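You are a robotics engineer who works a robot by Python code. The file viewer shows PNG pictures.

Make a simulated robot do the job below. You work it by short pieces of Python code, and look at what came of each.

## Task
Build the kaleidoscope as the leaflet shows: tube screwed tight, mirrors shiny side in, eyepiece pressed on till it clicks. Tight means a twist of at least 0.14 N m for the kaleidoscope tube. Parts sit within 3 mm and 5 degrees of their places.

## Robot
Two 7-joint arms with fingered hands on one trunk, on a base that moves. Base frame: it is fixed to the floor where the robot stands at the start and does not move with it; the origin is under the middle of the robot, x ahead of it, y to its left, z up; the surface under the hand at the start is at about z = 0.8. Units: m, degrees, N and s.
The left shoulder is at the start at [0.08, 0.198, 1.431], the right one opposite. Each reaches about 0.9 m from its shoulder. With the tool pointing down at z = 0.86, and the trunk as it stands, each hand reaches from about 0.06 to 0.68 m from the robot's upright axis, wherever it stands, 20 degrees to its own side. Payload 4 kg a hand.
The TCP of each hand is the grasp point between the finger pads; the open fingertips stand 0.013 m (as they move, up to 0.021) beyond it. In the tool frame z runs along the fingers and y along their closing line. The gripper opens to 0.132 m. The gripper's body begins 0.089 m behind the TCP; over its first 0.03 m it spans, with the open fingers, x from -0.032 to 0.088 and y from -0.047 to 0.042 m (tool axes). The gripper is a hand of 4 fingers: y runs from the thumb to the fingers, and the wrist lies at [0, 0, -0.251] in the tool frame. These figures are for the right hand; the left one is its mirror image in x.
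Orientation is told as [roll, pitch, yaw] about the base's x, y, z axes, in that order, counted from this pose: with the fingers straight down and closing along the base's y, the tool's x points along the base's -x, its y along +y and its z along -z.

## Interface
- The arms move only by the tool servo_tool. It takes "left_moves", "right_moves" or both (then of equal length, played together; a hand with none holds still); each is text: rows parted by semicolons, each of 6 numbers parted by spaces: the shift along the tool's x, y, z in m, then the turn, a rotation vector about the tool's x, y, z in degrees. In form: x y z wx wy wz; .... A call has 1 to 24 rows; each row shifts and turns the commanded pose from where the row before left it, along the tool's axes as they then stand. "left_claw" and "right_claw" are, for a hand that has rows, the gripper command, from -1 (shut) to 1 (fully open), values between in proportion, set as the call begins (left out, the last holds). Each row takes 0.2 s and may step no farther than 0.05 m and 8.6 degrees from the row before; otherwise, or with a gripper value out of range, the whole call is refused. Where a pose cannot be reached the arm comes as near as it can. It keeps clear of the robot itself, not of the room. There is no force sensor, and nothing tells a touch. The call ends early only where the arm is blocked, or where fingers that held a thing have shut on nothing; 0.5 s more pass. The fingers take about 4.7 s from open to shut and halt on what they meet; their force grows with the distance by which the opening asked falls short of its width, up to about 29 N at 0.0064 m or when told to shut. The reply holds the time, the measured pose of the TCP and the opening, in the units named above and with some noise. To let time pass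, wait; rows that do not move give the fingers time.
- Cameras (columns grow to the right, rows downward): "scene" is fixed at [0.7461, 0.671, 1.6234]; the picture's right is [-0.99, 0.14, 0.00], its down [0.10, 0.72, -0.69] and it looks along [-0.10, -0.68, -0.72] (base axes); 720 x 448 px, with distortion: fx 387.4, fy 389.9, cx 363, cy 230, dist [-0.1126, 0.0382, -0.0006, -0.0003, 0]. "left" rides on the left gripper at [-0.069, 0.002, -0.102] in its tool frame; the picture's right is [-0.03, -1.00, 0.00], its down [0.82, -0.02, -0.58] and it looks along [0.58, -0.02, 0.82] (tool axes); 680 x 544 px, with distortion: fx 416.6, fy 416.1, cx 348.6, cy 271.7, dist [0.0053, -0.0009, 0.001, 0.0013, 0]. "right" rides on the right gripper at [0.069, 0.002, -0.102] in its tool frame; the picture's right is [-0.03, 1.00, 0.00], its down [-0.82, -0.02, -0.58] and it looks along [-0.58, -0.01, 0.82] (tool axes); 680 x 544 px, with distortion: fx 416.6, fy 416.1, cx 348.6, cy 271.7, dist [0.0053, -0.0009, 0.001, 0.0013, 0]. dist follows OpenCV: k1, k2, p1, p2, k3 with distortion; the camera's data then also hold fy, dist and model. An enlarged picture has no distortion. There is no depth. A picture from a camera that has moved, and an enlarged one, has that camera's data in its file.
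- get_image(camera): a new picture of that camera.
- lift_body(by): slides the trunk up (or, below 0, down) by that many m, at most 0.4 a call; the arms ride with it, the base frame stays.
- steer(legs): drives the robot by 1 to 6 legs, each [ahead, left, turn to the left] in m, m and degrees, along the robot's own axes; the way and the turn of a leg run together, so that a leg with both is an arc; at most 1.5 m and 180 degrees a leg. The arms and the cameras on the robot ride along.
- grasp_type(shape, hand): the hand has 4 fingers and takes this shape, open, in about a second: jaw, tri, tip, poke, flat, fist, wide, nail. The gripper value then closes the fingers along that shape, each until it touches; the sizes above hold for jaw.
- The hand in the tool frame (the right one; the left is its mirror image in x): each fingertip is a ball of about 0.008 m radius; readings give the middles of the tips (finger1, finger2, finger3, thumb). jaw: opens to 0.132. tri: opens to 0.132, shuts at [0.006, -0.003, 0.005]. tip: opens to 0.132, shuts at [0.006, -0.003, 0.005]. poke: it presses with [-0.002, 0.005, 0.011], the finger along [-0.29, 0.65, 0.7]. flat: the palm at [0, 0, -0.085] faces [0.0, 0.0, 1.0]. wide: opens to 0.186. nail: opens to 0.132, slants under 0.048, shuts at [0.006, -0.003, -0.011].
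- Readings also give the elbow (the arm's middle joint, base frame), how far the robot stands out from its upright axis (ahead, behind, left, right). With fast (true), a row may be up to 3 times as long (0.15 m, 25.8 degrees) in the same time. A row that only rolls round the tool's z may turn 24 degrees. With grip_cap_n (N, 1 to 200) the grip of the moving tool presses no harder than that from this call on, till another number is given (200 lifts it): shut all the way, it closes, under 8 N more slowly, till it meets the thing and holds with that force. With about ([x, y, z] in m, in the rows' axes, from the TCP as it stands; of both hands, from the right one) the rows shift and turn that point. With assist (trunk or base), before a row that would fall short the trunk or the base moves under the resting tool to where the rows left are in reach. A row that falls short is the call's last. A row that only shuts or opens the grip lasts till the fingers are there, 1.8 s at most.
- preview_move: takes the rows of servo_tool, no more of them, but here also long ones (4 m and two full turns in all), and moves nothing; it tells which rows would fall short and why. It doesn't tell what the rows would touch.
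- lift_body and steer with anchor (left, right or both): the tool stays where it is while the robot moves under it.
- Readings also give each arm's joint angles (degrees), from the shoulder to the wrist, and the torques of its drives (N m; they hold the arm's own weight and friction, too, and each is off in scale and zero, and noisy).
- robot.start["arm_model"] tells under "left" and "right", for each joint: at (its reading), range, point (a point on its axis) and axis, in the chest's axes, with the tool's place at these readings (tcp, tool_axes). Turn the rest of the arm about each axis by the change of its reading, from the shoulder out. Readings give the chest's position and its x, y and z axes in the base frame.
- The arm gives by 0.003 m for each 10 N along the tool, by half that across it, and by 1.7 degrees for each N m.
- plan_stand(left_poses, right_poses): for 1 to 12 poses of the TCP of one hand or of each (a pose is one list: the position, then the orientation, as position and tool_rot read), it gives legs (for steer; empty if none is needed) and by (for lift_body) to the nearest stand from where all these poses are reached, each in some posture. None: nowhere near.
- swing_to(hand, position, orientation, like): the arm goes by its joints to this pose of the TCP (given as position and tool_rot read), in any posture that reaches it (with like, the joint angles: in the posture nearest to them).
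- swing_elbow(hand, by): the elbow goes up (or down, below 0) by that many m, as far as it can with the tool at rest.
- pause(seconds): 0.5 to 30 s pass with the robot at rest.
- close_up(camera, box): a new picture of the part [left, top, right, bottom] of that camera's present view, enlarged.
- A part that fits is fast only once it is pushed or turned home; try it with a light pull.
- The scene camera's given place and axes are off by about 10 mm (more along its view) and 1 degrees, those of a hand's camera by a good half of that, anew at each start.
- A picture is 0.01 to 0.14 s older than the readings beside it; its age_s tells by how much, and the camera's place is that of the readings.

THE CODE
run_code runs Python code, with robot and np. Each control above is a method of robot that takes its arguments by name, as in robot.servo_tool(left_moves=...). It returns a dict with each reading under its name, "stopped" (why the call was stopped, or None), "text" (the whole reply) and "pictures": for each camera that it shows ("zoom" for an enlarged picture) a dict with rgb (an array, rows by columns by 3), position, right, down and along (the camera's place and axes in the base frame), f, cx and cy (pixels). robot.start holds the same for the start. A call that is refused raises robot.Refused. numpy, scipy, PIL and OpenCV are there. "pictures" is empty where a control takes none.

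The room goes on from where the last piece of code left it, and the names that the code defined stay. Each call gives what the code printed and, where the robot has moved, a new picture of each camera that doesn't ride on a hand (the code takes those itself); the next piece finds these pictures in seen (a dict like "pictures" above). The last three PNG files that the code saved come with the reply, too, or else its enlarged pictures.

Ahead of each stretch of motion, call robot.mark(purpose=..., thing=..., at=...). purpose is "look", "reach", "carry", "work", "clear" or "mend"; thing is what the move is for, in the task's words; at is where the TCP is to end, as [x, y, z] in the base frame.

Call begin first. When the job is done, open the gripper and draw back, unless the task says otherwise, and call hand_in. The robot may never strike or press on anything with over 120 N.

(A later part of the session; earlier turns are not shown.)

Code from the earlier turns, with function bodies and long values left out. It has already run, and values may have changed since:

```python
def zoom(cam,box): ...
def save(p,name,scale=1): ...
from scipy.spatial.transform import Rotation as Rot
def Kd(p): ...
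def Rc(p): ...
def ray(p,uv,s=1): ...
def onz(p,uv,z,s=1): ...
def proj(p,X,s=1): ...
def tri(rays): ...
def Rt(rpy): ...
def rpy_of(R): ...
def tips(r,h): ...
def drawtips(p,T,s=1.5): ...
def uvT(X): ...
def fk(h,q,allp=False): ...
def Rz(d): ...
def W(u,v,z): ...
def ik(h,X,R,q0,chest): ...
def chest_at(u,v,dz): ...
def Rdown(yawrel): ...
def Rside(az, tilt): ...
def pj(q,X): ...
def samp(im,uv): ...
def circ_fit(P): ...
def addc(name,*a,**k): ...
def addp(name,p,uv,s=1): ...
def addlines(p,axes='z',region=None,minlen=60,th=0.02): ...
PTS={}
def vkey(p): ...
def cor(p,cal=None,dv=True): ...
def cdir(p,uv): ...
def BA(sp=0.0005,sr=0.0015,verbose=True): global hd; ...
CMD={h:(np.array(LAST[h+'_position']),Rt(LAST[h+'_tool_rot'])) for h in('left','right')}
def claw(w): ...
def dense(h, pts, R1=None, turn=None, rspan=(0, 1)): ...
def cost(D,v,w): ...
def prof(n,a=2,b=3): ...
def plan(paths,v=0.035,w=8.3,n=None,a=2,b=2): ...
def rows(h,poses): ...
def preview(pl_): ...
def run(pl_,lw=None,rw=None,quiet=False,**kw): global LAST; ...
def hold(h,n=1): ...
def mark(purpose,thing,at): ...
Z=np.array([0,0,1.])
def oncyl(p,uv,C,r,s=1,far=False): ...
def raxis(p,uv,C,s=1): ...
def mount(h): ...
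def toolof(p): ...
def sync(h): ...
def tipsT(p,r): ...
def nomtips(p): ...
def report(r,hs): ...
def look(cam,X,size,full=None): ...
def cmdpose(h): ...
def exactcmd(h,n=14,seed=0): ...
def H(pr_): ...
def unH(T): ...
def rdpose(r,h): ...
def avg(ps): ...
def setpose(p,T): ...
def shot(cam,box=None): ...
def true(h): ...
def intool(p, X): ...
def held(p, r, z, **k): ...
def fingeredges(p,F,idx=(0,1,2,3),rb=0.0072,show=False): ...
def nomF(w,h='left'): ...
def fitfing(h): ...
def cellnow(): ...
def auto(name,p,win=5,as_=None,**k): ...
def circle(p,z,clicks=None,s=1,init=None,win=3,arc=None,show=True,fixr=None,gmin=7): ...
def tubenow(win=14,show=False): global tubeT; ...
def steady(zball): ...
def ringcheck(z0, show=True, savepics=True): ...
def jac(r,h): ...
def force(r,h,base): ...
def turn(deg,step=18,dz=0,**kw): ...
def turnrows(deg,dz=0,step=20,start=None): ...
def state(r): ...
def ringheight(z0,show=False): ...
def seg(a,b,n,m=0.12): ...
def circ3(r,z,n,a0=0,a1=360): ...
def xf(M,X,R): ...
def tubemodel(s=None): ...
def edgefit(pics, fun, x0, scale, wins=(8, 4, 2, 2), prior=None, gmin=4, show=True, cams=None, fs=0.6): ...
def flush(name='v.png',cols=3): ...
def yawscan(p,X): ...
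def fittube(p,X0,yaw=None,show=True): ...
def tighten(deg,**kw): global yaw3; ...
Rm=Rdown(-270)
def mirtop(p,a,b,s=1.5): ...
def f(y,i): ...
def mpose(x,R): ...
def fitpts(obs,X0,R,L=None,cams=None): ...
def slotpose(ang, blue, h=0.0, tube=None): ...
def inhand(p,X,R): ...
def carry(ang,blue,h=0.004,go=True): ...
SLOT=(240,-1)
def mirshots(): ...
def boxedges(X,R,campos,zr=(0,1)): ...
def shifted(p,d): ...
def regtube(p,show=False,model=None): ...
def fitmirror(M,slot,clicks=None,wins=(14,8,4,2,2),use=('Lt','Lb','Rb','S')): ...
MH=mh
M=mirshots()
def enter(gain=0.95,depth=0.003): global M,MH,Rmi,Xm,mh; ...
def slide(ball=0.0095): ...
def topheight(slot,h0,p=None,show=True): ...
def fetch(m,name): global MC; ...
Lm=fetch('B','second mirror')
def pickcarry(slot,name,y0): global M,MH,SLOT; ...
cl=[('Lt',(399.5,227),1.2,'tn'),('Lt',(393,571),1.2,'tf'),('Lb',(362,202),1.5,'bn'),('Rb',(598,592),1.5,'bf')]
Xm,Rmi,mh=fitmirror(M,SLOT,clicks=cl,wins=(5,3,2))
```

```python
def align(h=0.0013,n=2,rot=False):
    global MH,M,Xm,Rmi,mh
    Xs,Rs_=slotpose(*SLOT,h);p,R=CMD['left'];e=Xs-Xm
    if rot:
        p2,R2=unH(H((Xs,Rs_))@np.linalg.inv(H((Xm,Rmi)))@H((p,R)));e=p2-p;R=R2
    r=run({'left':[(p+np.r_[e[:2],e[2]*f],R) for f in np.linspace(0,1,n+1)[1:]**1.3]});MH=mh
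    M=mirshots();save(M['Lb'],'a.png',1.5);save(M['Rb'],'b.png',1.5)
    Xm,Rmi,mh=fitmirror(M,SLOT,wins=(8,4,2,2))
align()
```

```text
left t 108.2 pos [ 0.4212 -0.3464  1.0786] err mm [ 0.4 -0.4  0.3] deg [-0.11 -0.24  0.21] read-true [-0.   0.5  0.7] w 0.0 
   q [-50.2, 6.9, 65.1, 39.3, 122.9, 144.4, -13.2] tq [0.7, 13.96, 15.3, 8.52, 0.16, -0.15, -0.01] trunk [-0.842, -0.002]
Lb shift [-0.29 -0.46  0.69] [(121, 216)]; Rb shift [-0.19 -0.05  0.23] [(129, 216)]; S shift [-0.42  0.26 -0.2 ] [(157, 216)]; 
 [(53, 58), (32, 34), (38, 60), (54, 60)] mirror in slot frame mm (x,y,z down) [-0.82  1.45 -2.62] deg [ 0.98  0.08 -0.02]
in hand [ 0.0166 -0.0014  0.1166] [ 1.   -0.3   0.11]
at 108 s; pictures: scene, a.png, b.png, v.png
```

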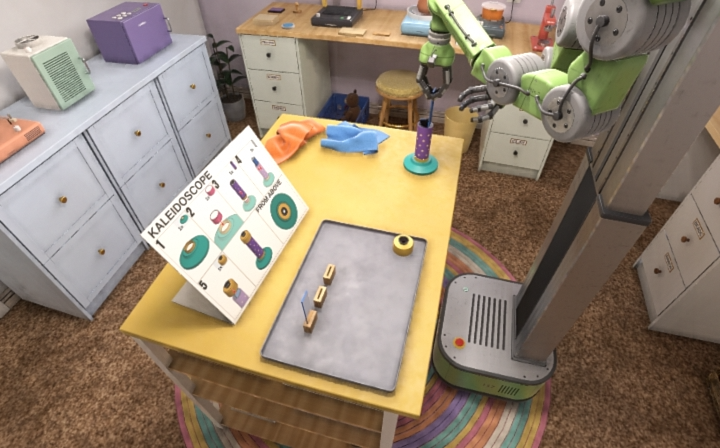

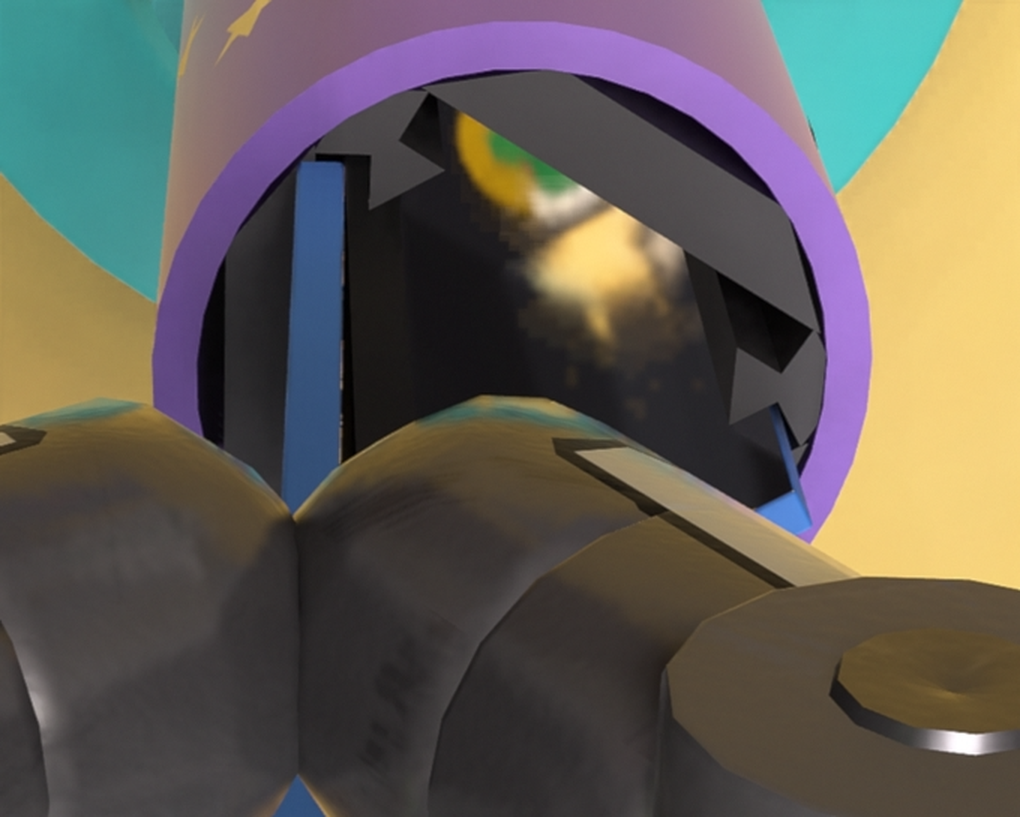

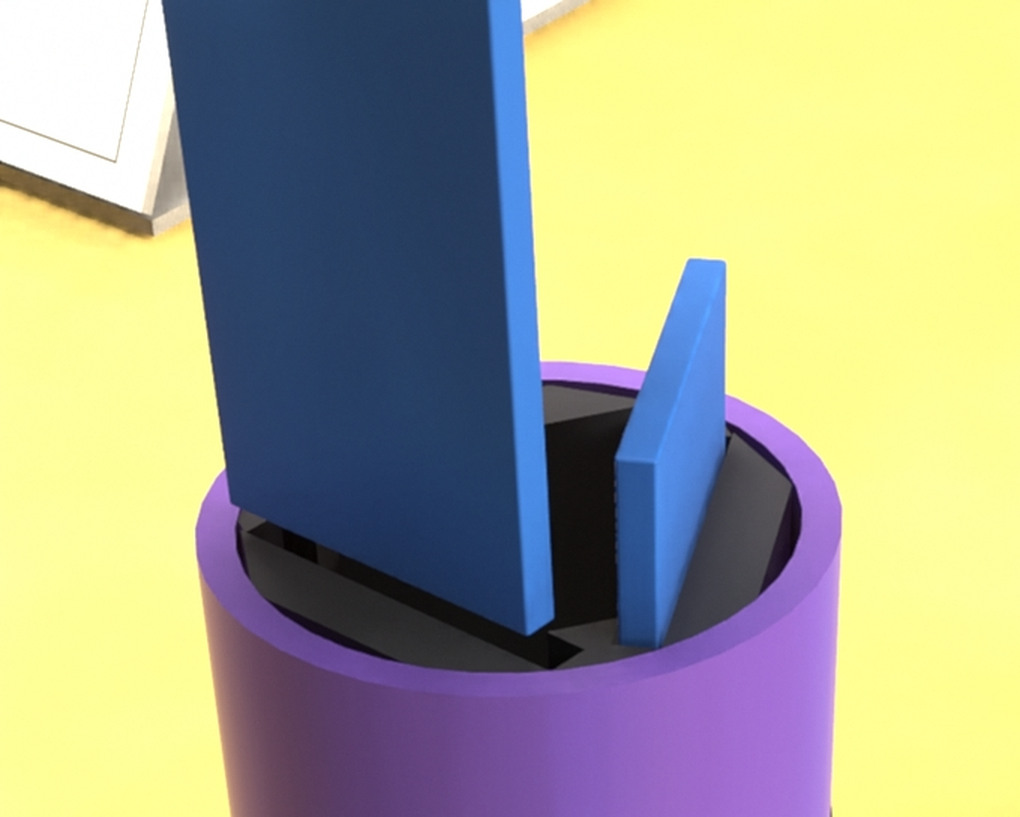

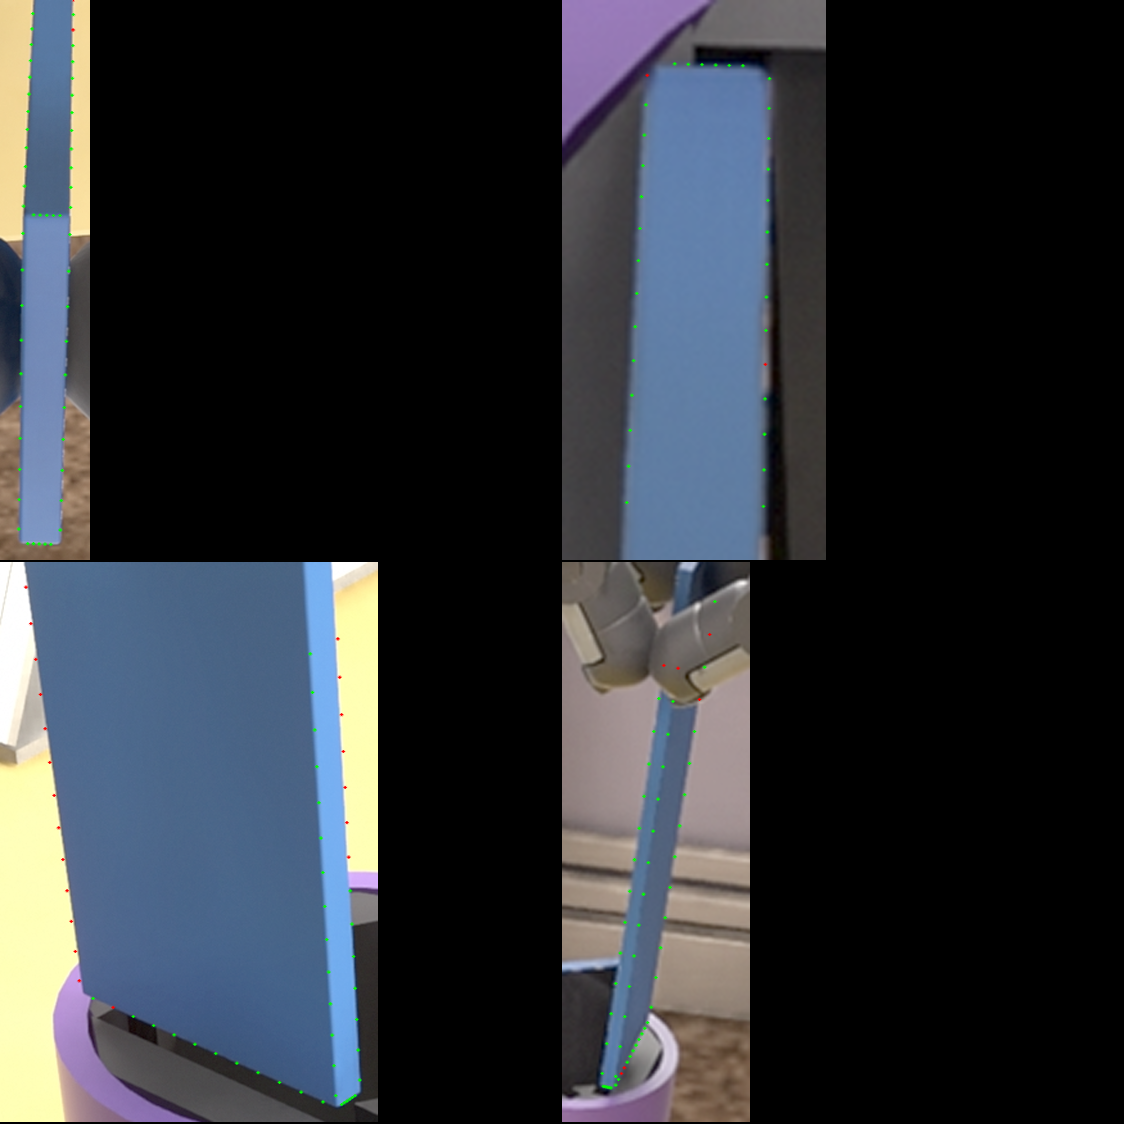

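```python
def align(h=0.0013,n=2,gain=0.85):
    global MH,M,Xm,Rmi,mh
    Xs,Rs_=slotpose(*SLOT,h);p,R=CMD['left'];e=(Xs-Xm)*gain;X0=Xm
    r=run({'left':[(p+e*f,R) for f in np.linspace(0,1,n+1)[1:]**0.6]});MH=mh
    M=mirshots();save(M['Lb'],'a.png',1.2);save(M['Rb'],'b.png',1.2)
    Xm,Rmi,mh=fitmirror(M,SLOT,wins=(8,4,2,2));print('asked',(Rs_.T@e*1e3).round(2),'got',(Rs_.T@(Xm-X0)*1e3).round(2))
align()
```

```text
left t 108.8 pos [ 0.4218 -0.3482  1.0783] err mm [ 0.3 -1.   1.2] deg [-0.04 -0.17  0.18] read-true [0.6 0.6 0.3] w 0.0 
   q [-50.2, 7.7, 64.3, 39.1, 123.2, 144.0, -13.0] tq [0.55, 13.64, 15.47, 8.65, 0.14, -0.13, -0.02] trunk [-0.842, -0.002]
Lb shift [-0.05 -1.29  0.13] [(128, 216)]; Rb shift [-0.12 -0.21  0.1 ] [(126, 216)]; S shift [-0.4   0.24 -0.18] [(163, 216)]; 
 [(53, 58), (30, 34), (39, 60), (50, 60)] mirror in slot frame mm (x,y,z down) [ 0.91 -0.38 -1.42] deg [ 0.92  0.07 -0.11]
in hand [ 0.0167 -0.0014  0.1167] [ 1.01 -0.3   0.02]
asked [ 0.7  -1.24  1.12] got [ 1.73 -1.83  1.2 ]
at 109 s; pictures: scene, a.png, b.png, v.png
```

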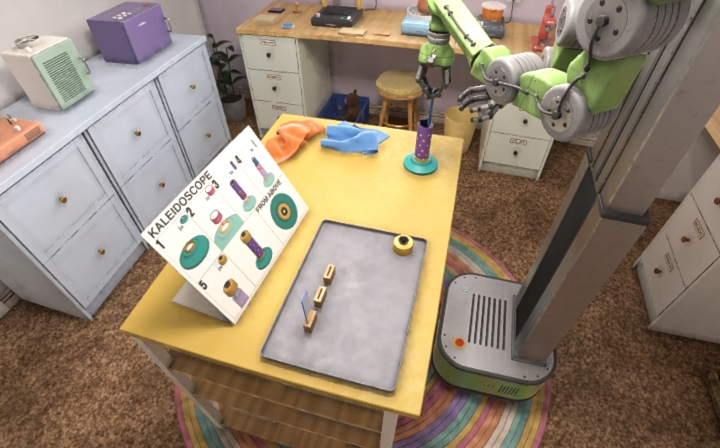

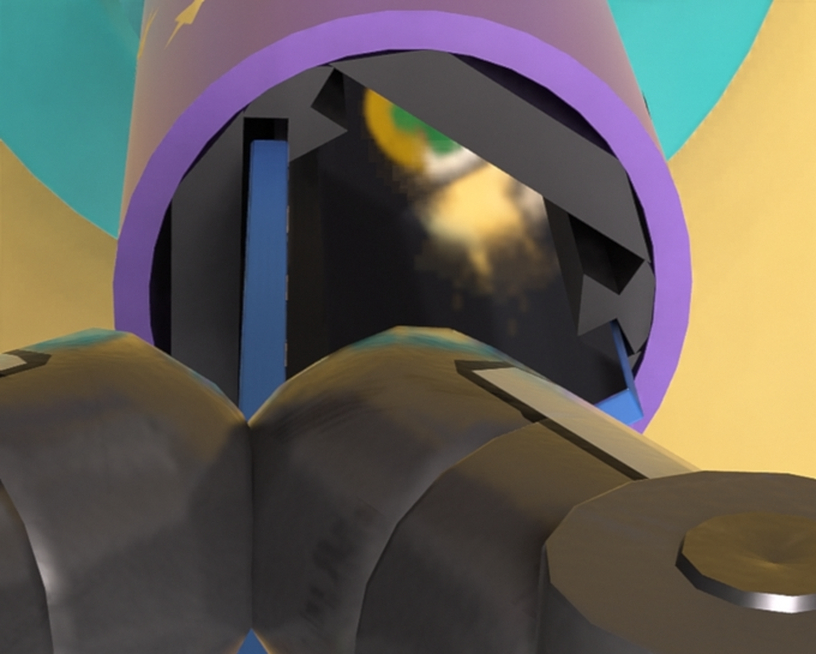

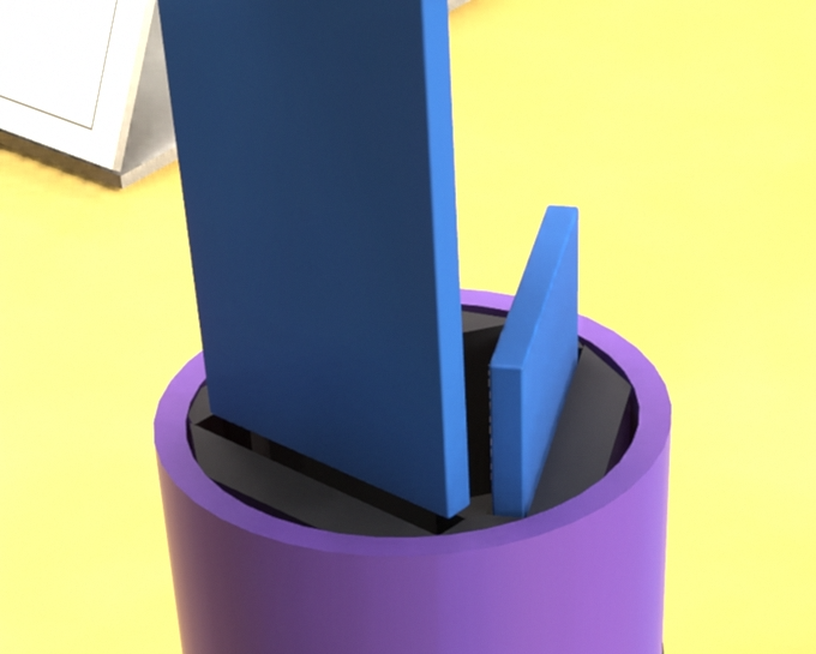

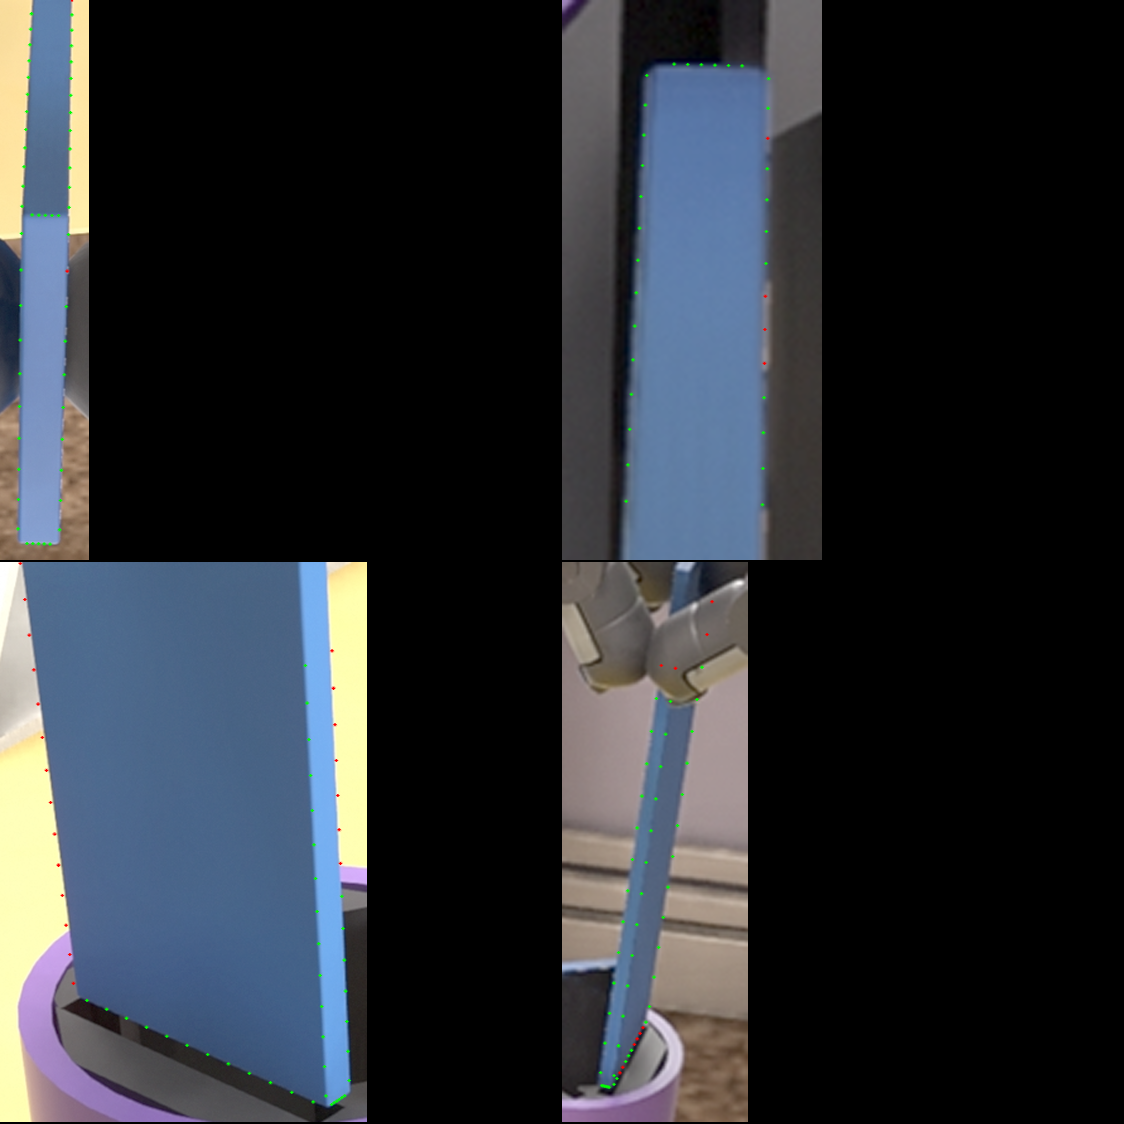

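```python
def nudge(d,n=3,fit=True):
    global MH,M,Xm,Rmi,mh
    Xs,Rs_=slotpose(*SLOT);p,R=CMD['left'];d=np.array(d)*1e-3;X0=Xm
    r=run({'left':[(p+Rs_@np.r_[d[:2],d[2]*f],R) for f in np.linspace(0,1,n+1)[1:]]});MH=mh
    M=mirshots();save(M['Lb'],'a.png',1.2);save(M['Rb'],'b.png',1.2)
    Xm,Rmi,mh=fitmirror(M,SLOT,wins=(8,4,2,2));print('asked',(d*1e3).round(2),'got',(Rs_.T@(Xm-X0)*1e3).round(2))
nudge([-0.3,0.12,0.7])
```

```text
left t 109.6 pos [ 0.4212 -0.3476  1.0773] err mm [-0.4 -0.7  0.8] deg [-0.03 -0.2   0.23] read-true [-0.1  0.8 -0.6] w 0.0 
   q [-50.2, 7.4, 64.4, 39.3, 123.3, 144.0, -12.9] tq [-0.24, 14.13, 15.44, 8.96, 0.07, -0.11, -0.02] trunk [-0.842, -0.002]
Lb shift [ 0.26 -0.98  0.44] [(122, 216)]; Rb shift [-0.11 -0.16  0.1 ] [(124, 216)]; S shift [-0.39  0.23 -0.17] [(160, 216)]; 
 [(54, 58), (31, 34), (40, 60), (38, 60)] mirror in slot frame mm (x,y,z down) [ 0.2  -0.03 -0.82] deg [ 0.98  0.06 -0.07]
in hand [ 0.0166 -0.0015  0.1167] [ 1.06 -0.3   0.08]
asked [-0.3   0.12  0.7 ] got [-0.7   0.35  0.6 ]
at 110 s; pictures: scene, a.png, b.png, v.png
```

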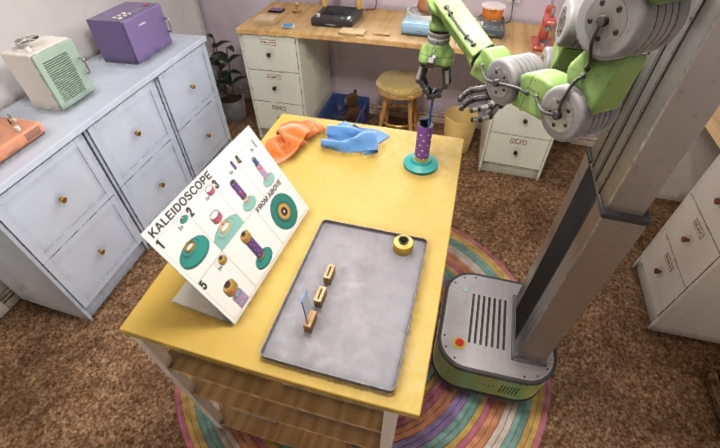

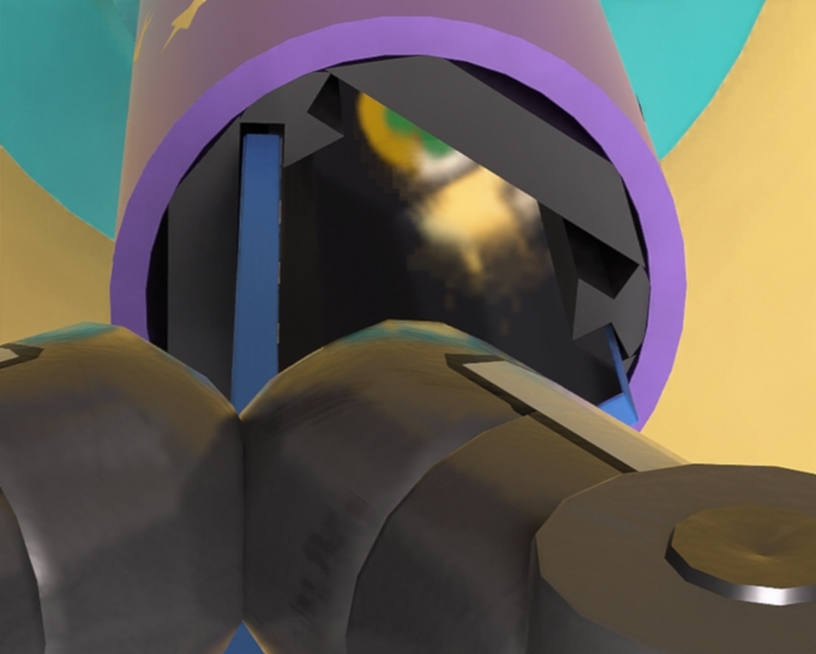

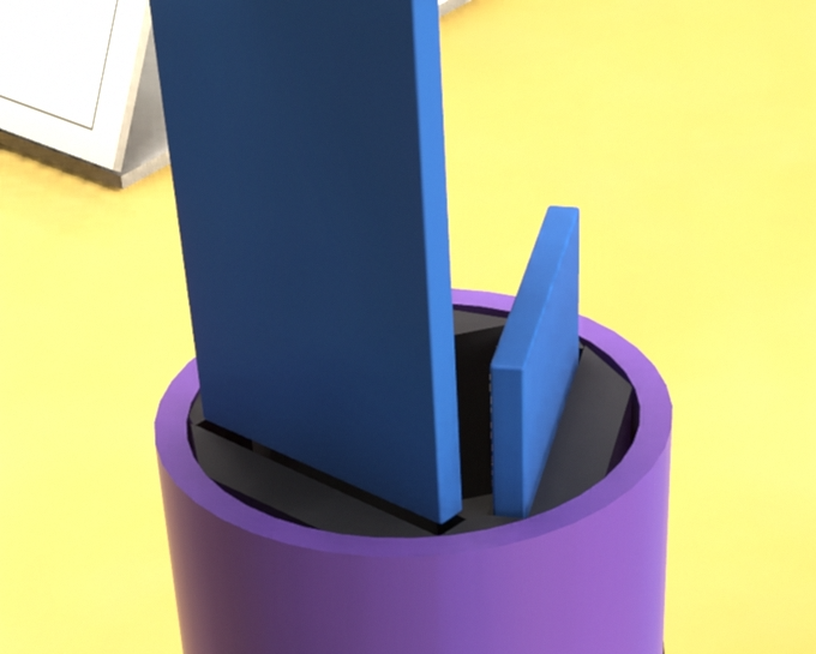

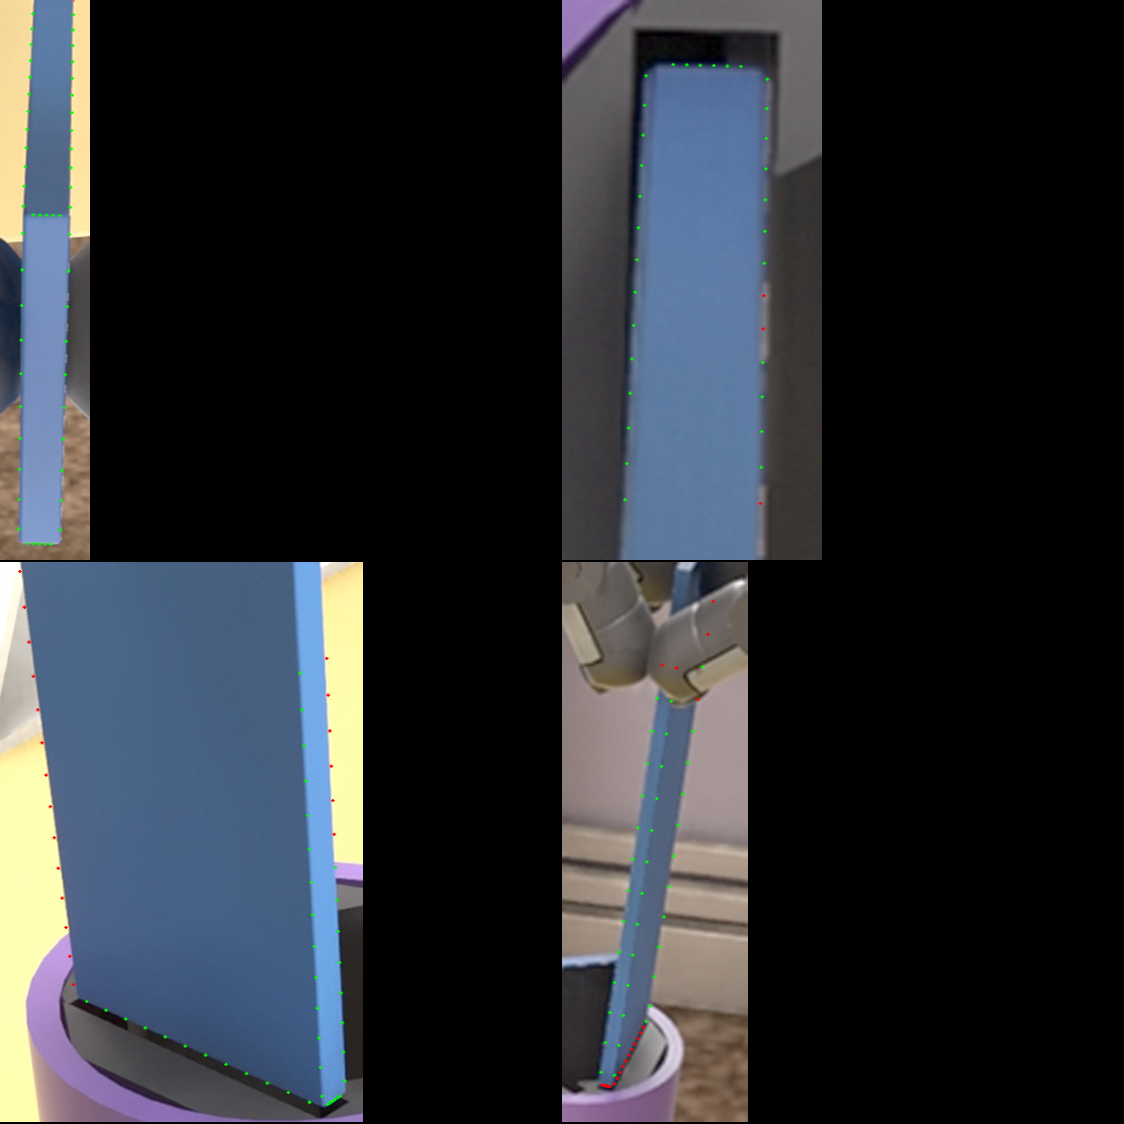

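```python
nudge([-0.1,0.0,3.8])
```

```text
left t 110.5 pos [ 0.4211 -0.3471  1.0716] err mm [-0.6 -0.3 -1.1] deg [ 0.08 -0.14  0.24] read-true [1.  0.6 0.4] w 0.0 
   q [-50.2, 7.2, 63.6, 39.9, 123.8, 143.3, -12.3] tq [-0.29, 12.98, 15.6, 9.37, 0.15, -0.18, 0.0] trunk [-0.842, -0.002]
Lb shift [ 0.25 -1.16  0.99] [(126, 216)]; Rb shift [-0.02 -0.34  0.05] [(121, 216)]; S shift [-0.39  0.23 -0.17] [(153, 216)]; 
 [(48, 58), (23, 34), (25, 60), (50, 60)] mirror in slot frame mm (x,y,z down) [-0.41 -0.04  3.57] deg [ 1.08 -0.13 -0.09]
in hand [ 0.0163 -0.0018  0.1166] [ 1.22 -0.43  0.08]
asked [-0.1  0.   3.8] got [-0.61 -0.01  4.38]
at 111 s; pictures: scene, a.png, b.png, v.png
```

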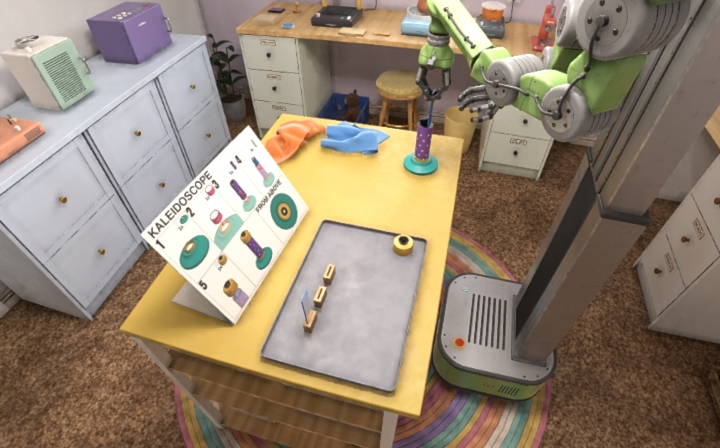

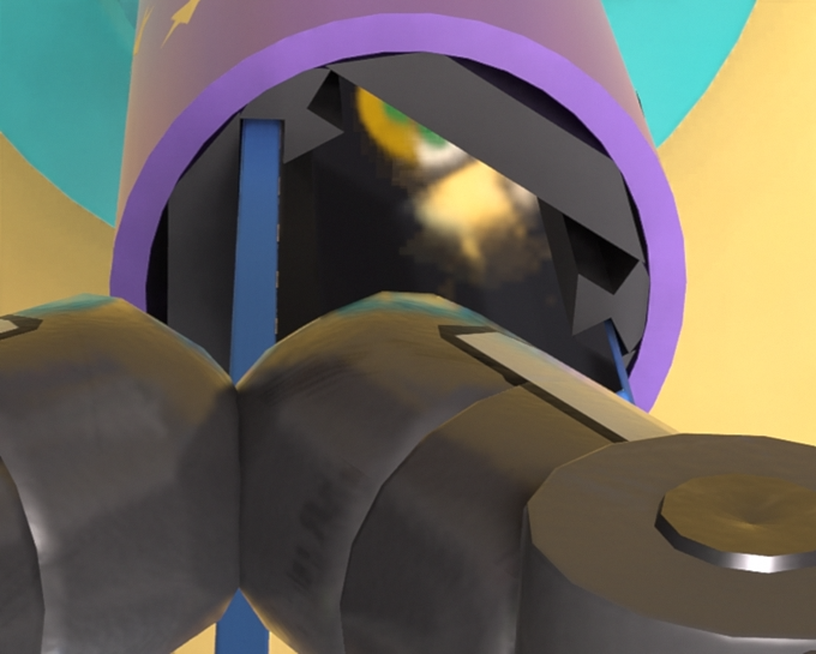

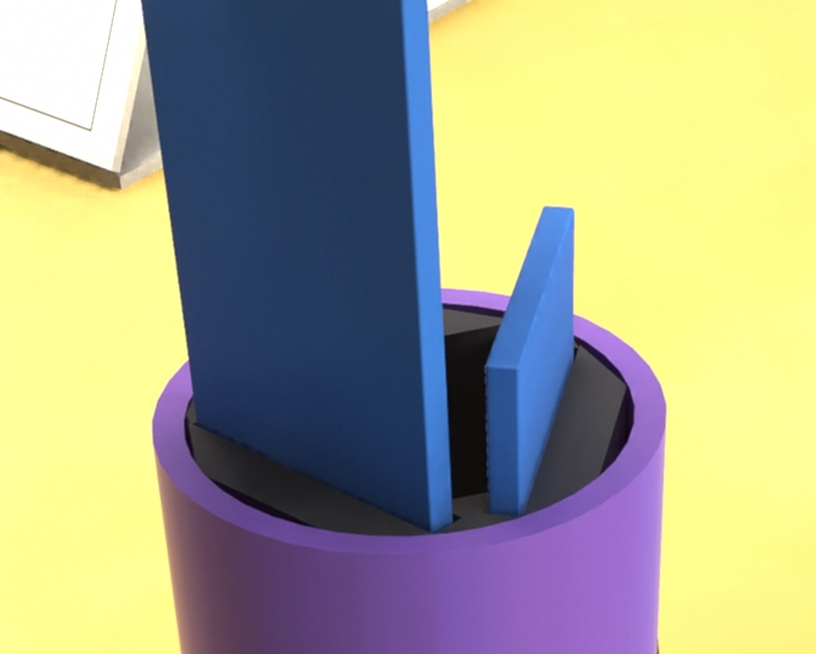

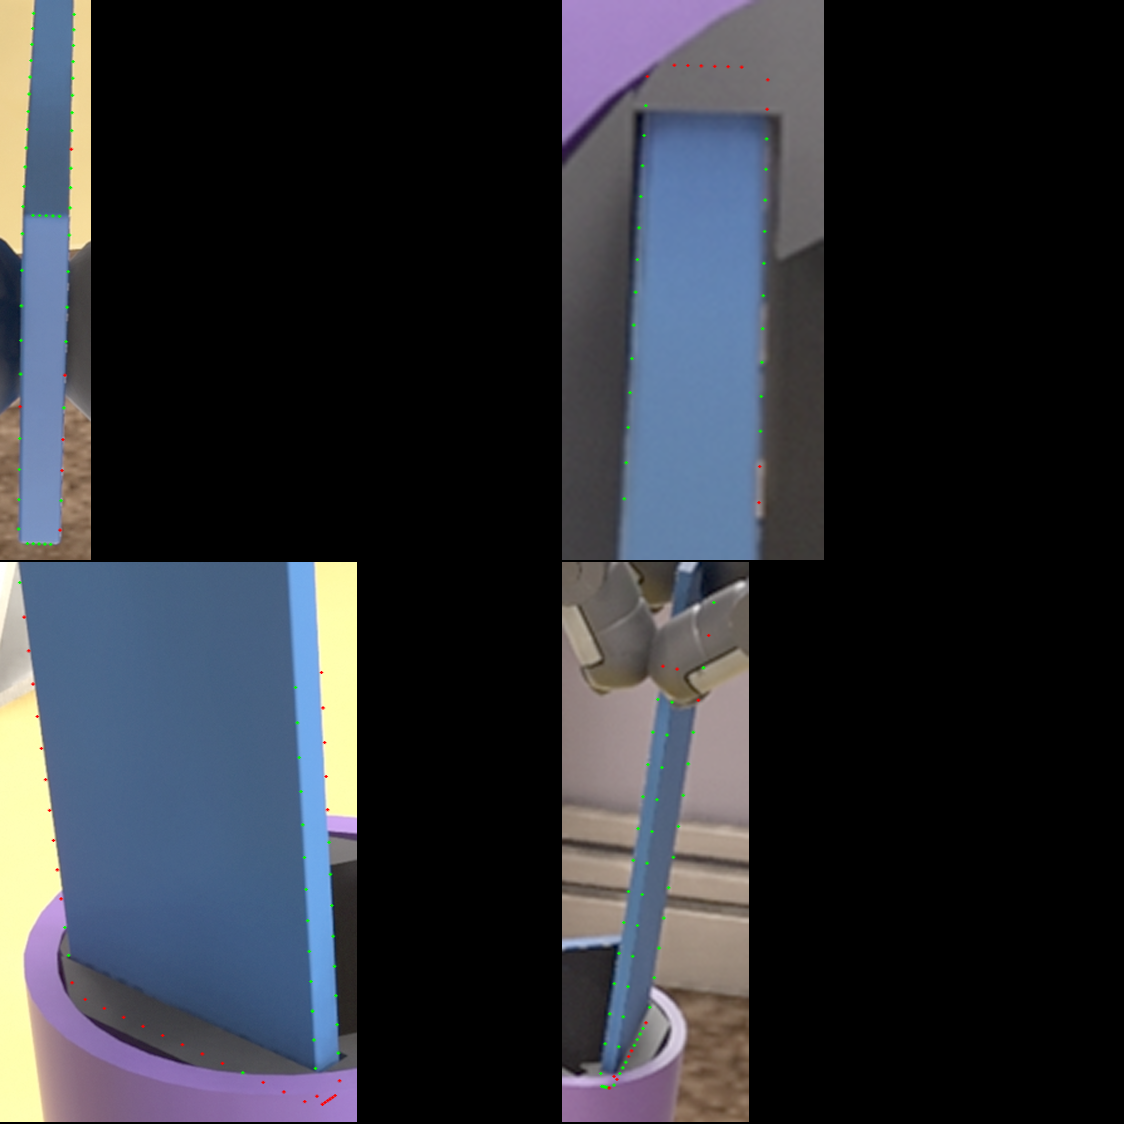

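```python
r=slide(0.0145)
p=topheight(SLOT,0.022);save(p,'a.png',1.2)
mark('clear','second mirror',CMD['left'][0])
r=run(hold('left',1),lw=0.013);print(r['left_fingertips'])
p=topheight(SLOT,0.014);topheight((240,-1),0.014,p);flush();save(p,'b.png',1.5)
```

```text
left t 112.6 pos [ 0.4223 -0.3492  0.9802] err mm [-1.1 -1.2  0.6] deg [0.14 0.04 0.3 ] read-true [0.1 0.5 0.4] w 0.0 
   q [-49.6, 10.0, 46.3, 44.8, 136.1, 127.2, -1.6] tq [0.17, 13.01, 15.31, 9.22, 0.21, -0.06, 0.0] trunk [-0.842, -0.002]
[[-0.0178, 0.0069, 0.0044], [0.0185, 0.0073, 0.0046], [0.0175, -0.0084, 0.005], [-0.0196, -0.0053, 0.0053]]
(120, 1) top above rim mm 23.4 side [-0.29  0.31] [(40, 72)]
left t 113.6 pos [ 0.4222 -0.349   0.9804] err mm [-1.2 -1.   0.8] deg [0.03 0.08 0.19] read-true [0.1 0.5 0.4] w 0.0124 
   q [-49.6, 9.9, 46.3, 44.9, 136.1, 127.2, -1.6] tq [0.41, 13.69, 14.98, 8.99, 0.13, -0.09, -0.05] trunk [-0.842, -0.002]
[[-0.0176, 0.0138, 0.0052], [0.018, 0.0146, 0.0053], [0.0178, -0.0136, 0.005], [-0.019, -0.014, 0.0043]]
(120, 1) top above rim mm 12.99 side [ 0.28 -0.22] [(46, 72)]
(240, -1) top above rim mm 12.68 side [-0.05  0.06] [(43, 72)]
at 114 s; pictures: scene, a.png, v.png, b.png
```

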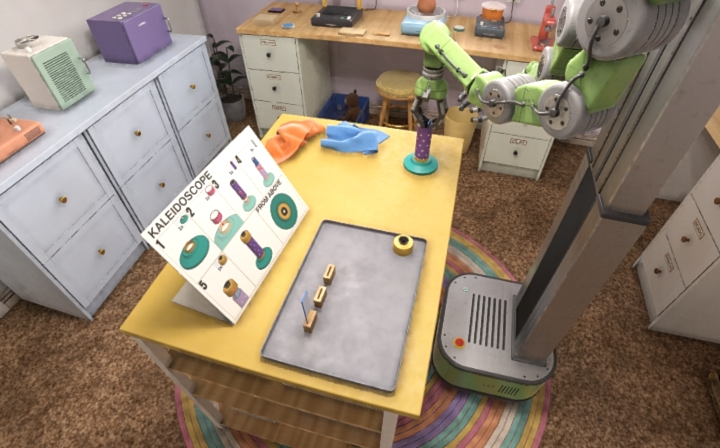

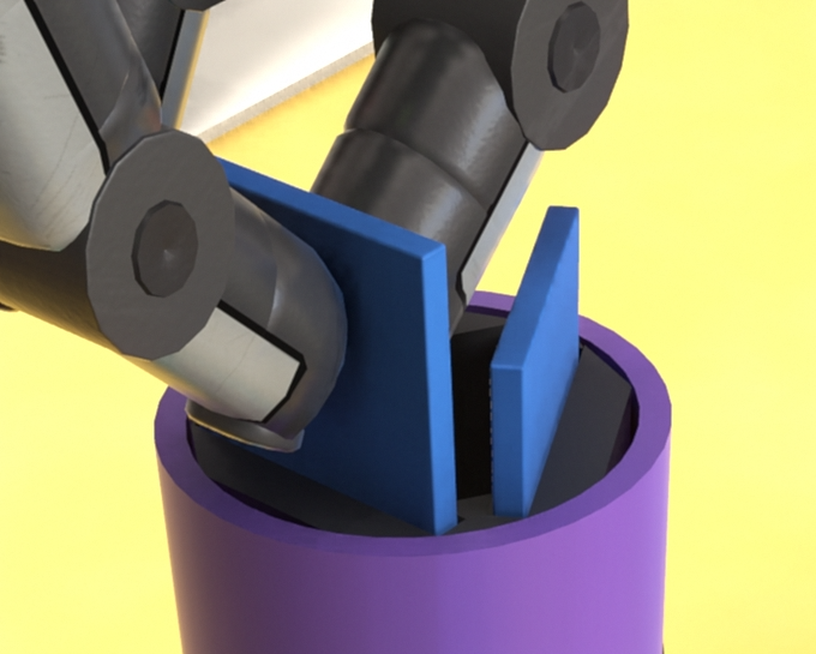

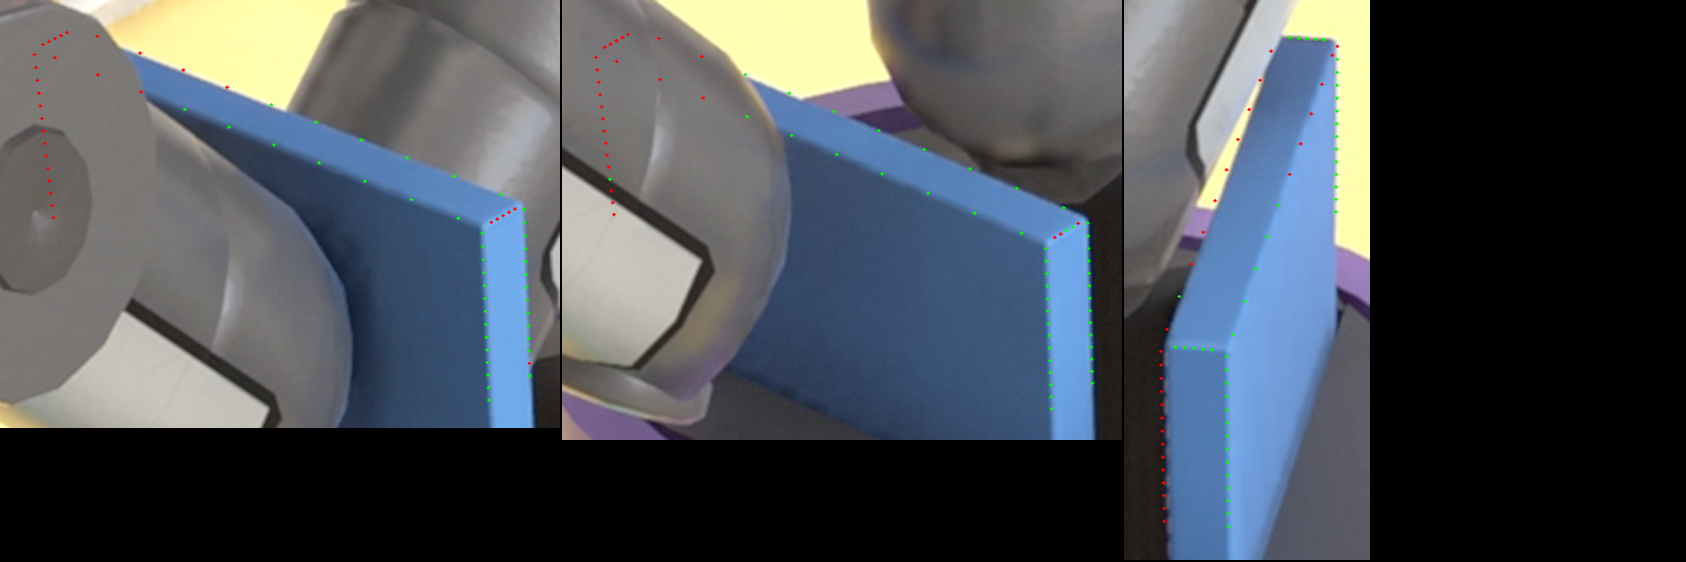

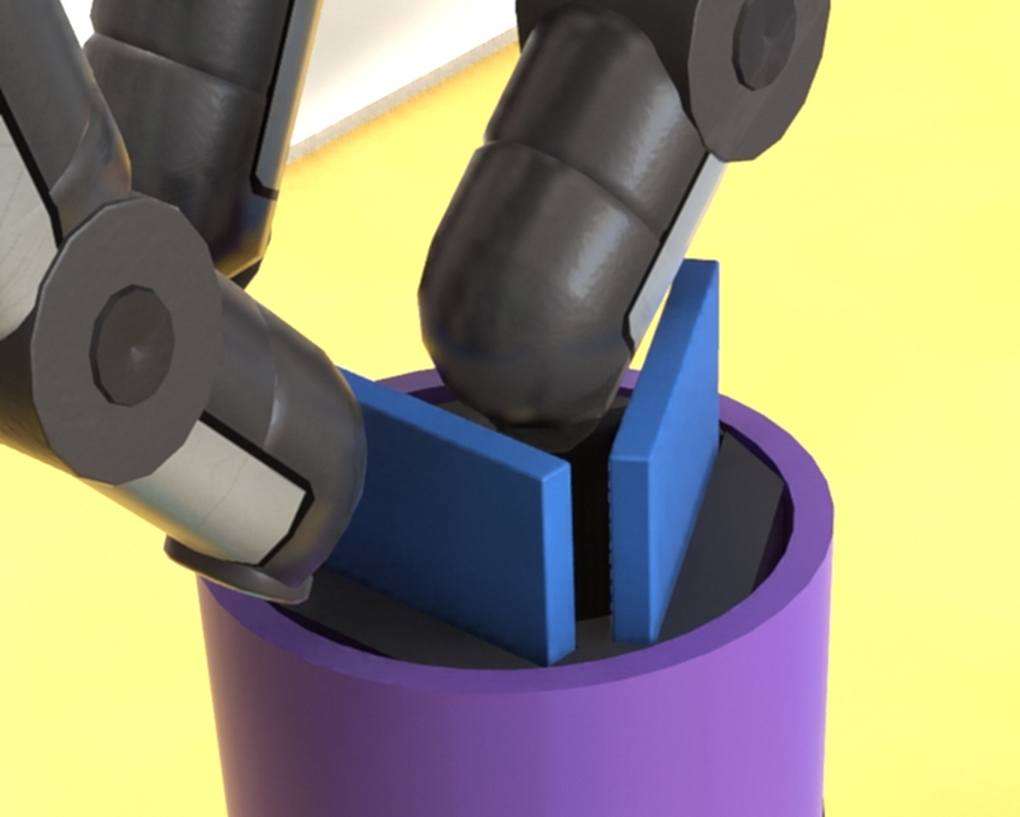

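```python
Lm=fetch('C','third mirror')
```

```text
[array([ 0.    , -0.    ,  0.0105]), array([0.0003, 0.0005, 0.0313]), array([0.0185, 0.0254, 0.0361])] [array([-0.0055, -0.0076,  0.0546]), array([0.   , 0.   , 0.036]), array([0.   , 0.   , 0.018]), array([-0.   , -0.   ,  0.006]), array([0., 0., 0.])]
23 every row is in reach

left t 119.1 pos [0.8291 0.2108 0.9209] err mm [-2.2  0.  -1.3] deg [ 0.08  0.13 -0.12] read-true [ 0.4  0.8 -0.1] w 0.0127 
   q [31.9, 33.5, 26.3, 23.8, 148.9, 100.5, -62.7] tq [0.24, 16.86, 15.46, 9.3, -0.02, -0.06, 0.01] trunk [-0.842, -0.002]
[[-0.0176, 0.0138, 0.0052], [0.018, 0.0146, 0.0053], [0.0178, -0.0136, 0.005], [-0.019, -0.014, 0.0043]]
at 119 s; pictures: scene, a.png, l.png
```

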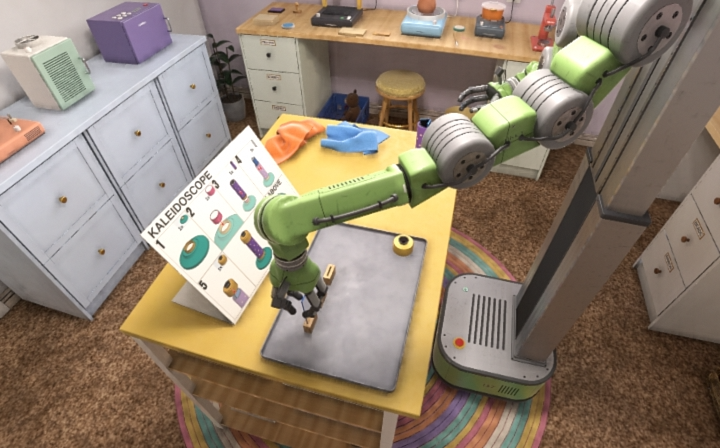

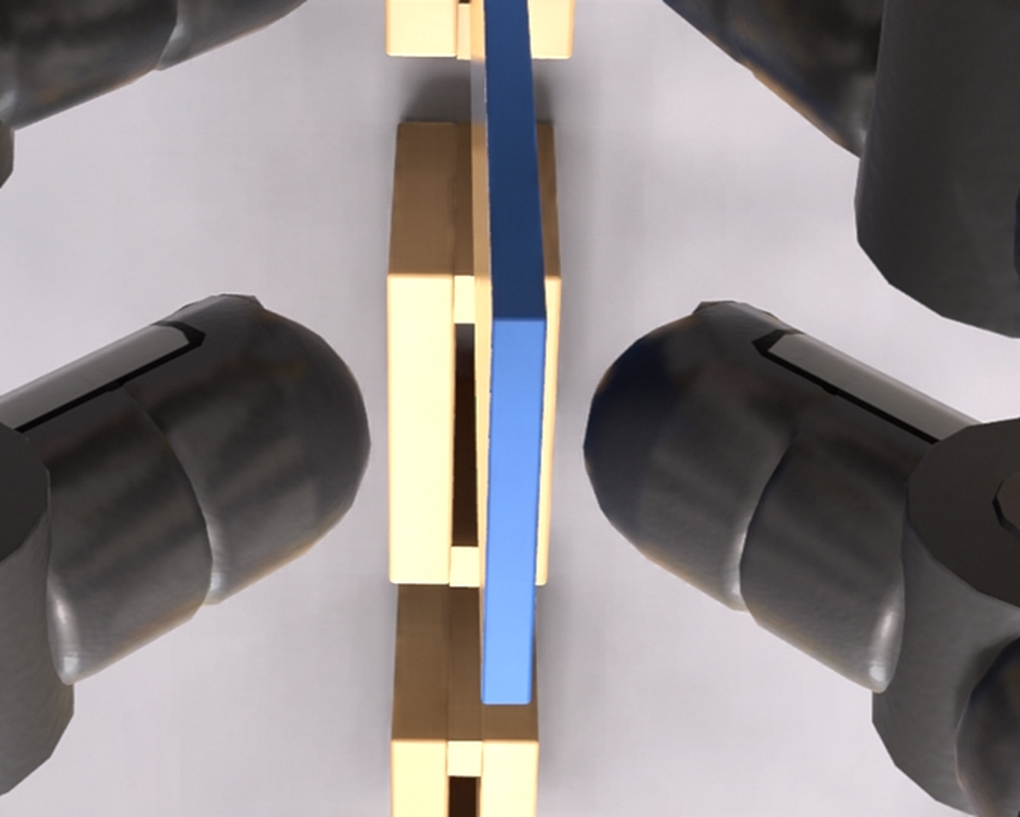

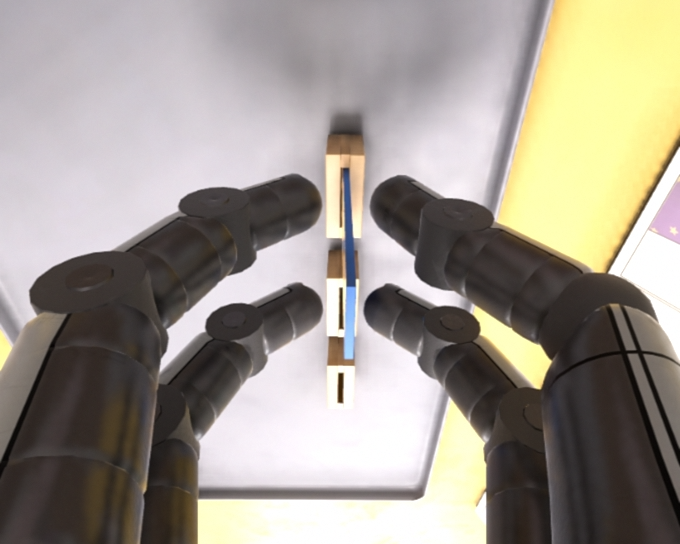

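```python
mirtop(Lm,(520,319),(507,703))
SLOT=(0,-1);MH=H((np.array([0.0168,-0.0022,0.117]),Rot.from_rotvec(np.radians([0.6,-0.35,0])).as_matrix()))
p,R=CMD['left']
r=run({'left':[(p+W(0.001,0,0),R)]*3},lw=0,grip_cap_n=8,quiet=True);F=r['left_fingertips'];print(F);assert F[1][1]-F[2][1]<0.0185
Xh,Rh=unH(H(slotpose(*SLOT,0.0165))@np.linalg.inv(MH));keep=CMD['left'];p0,R=keep
up=[(p0+z*Z,R) for z in(0.005,0.016,0.032,0.050)];CMD['left']=up[-1];p1=up[-1][0]
P=plan({'left':dense('left',[p1+0.012*Z,np.r_[(0.75*p1+0.25*Xh)[:2],Xh[2]-0.03],np.r_[(0.25*p1+0.75*Xh)[:2],Xh[2]+0.008],Xh+0.007*Z,Xh],Rh,rspan=(0.03,0.9))},v=0.046,a=2,b=5)
CMD['left']=keep;P={'left':up+P['left']}
t=robot.preview_move(left_moves=rows('left',P['left'][:24]))['text'];print(len(P['left']),t[:22],rpy_of(Rh));assert 'every row' in t and len(P['left'])<=24
mark('carry','third mirror',Xh-0.113*Z);r=run(P);print(r['left_fingertips'])
M=mirshots();save(M['Lb'],'a.png',1.5);save(M['Rb'],'b.png',1.5);save(M['Lt'],'c.png',1.2)
```

```text
top centre in tool: by height [ 0.0179 -0.0015 -0.0029] by width [ 0.0189 -0.0016 -0.0017] 1.011829104707163
[[-0.0177, 0.0054, 0.0055], [0.0179, 0.0081, 0.0048], [0.018, -0.0085, 0.0056], [-0.0189, -0.0058, 0.0054]]
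24 every row is in reach
 [  0.6      0.35   120.6818]
left t 125.5 pos [ 0.4244 -0.3515  1.094 ] err mm [-0.7 -2.3  0.5] deg [-0.22 -0.02  0.21] read-true [-0.1  0.3  0.2] w 0.0015 
   q [-49.9, 8.7, 65.6, 38.7, 121.1, 147.2, 44.3] tq [0.83, 13.26, 15.78, 9.09, 0.19, -0.14, -0.01] trunk [-0.842, -0.002]
[[-0.0192, 0.0058, 0.0037], [0.0179, 0.0081, 0.0048], [0.018, -0.0085, 0.0056], [-0.0193, -0.007, 0.0036]]
at 126 s; pictures: scene, a.png, b.png, c.png
```

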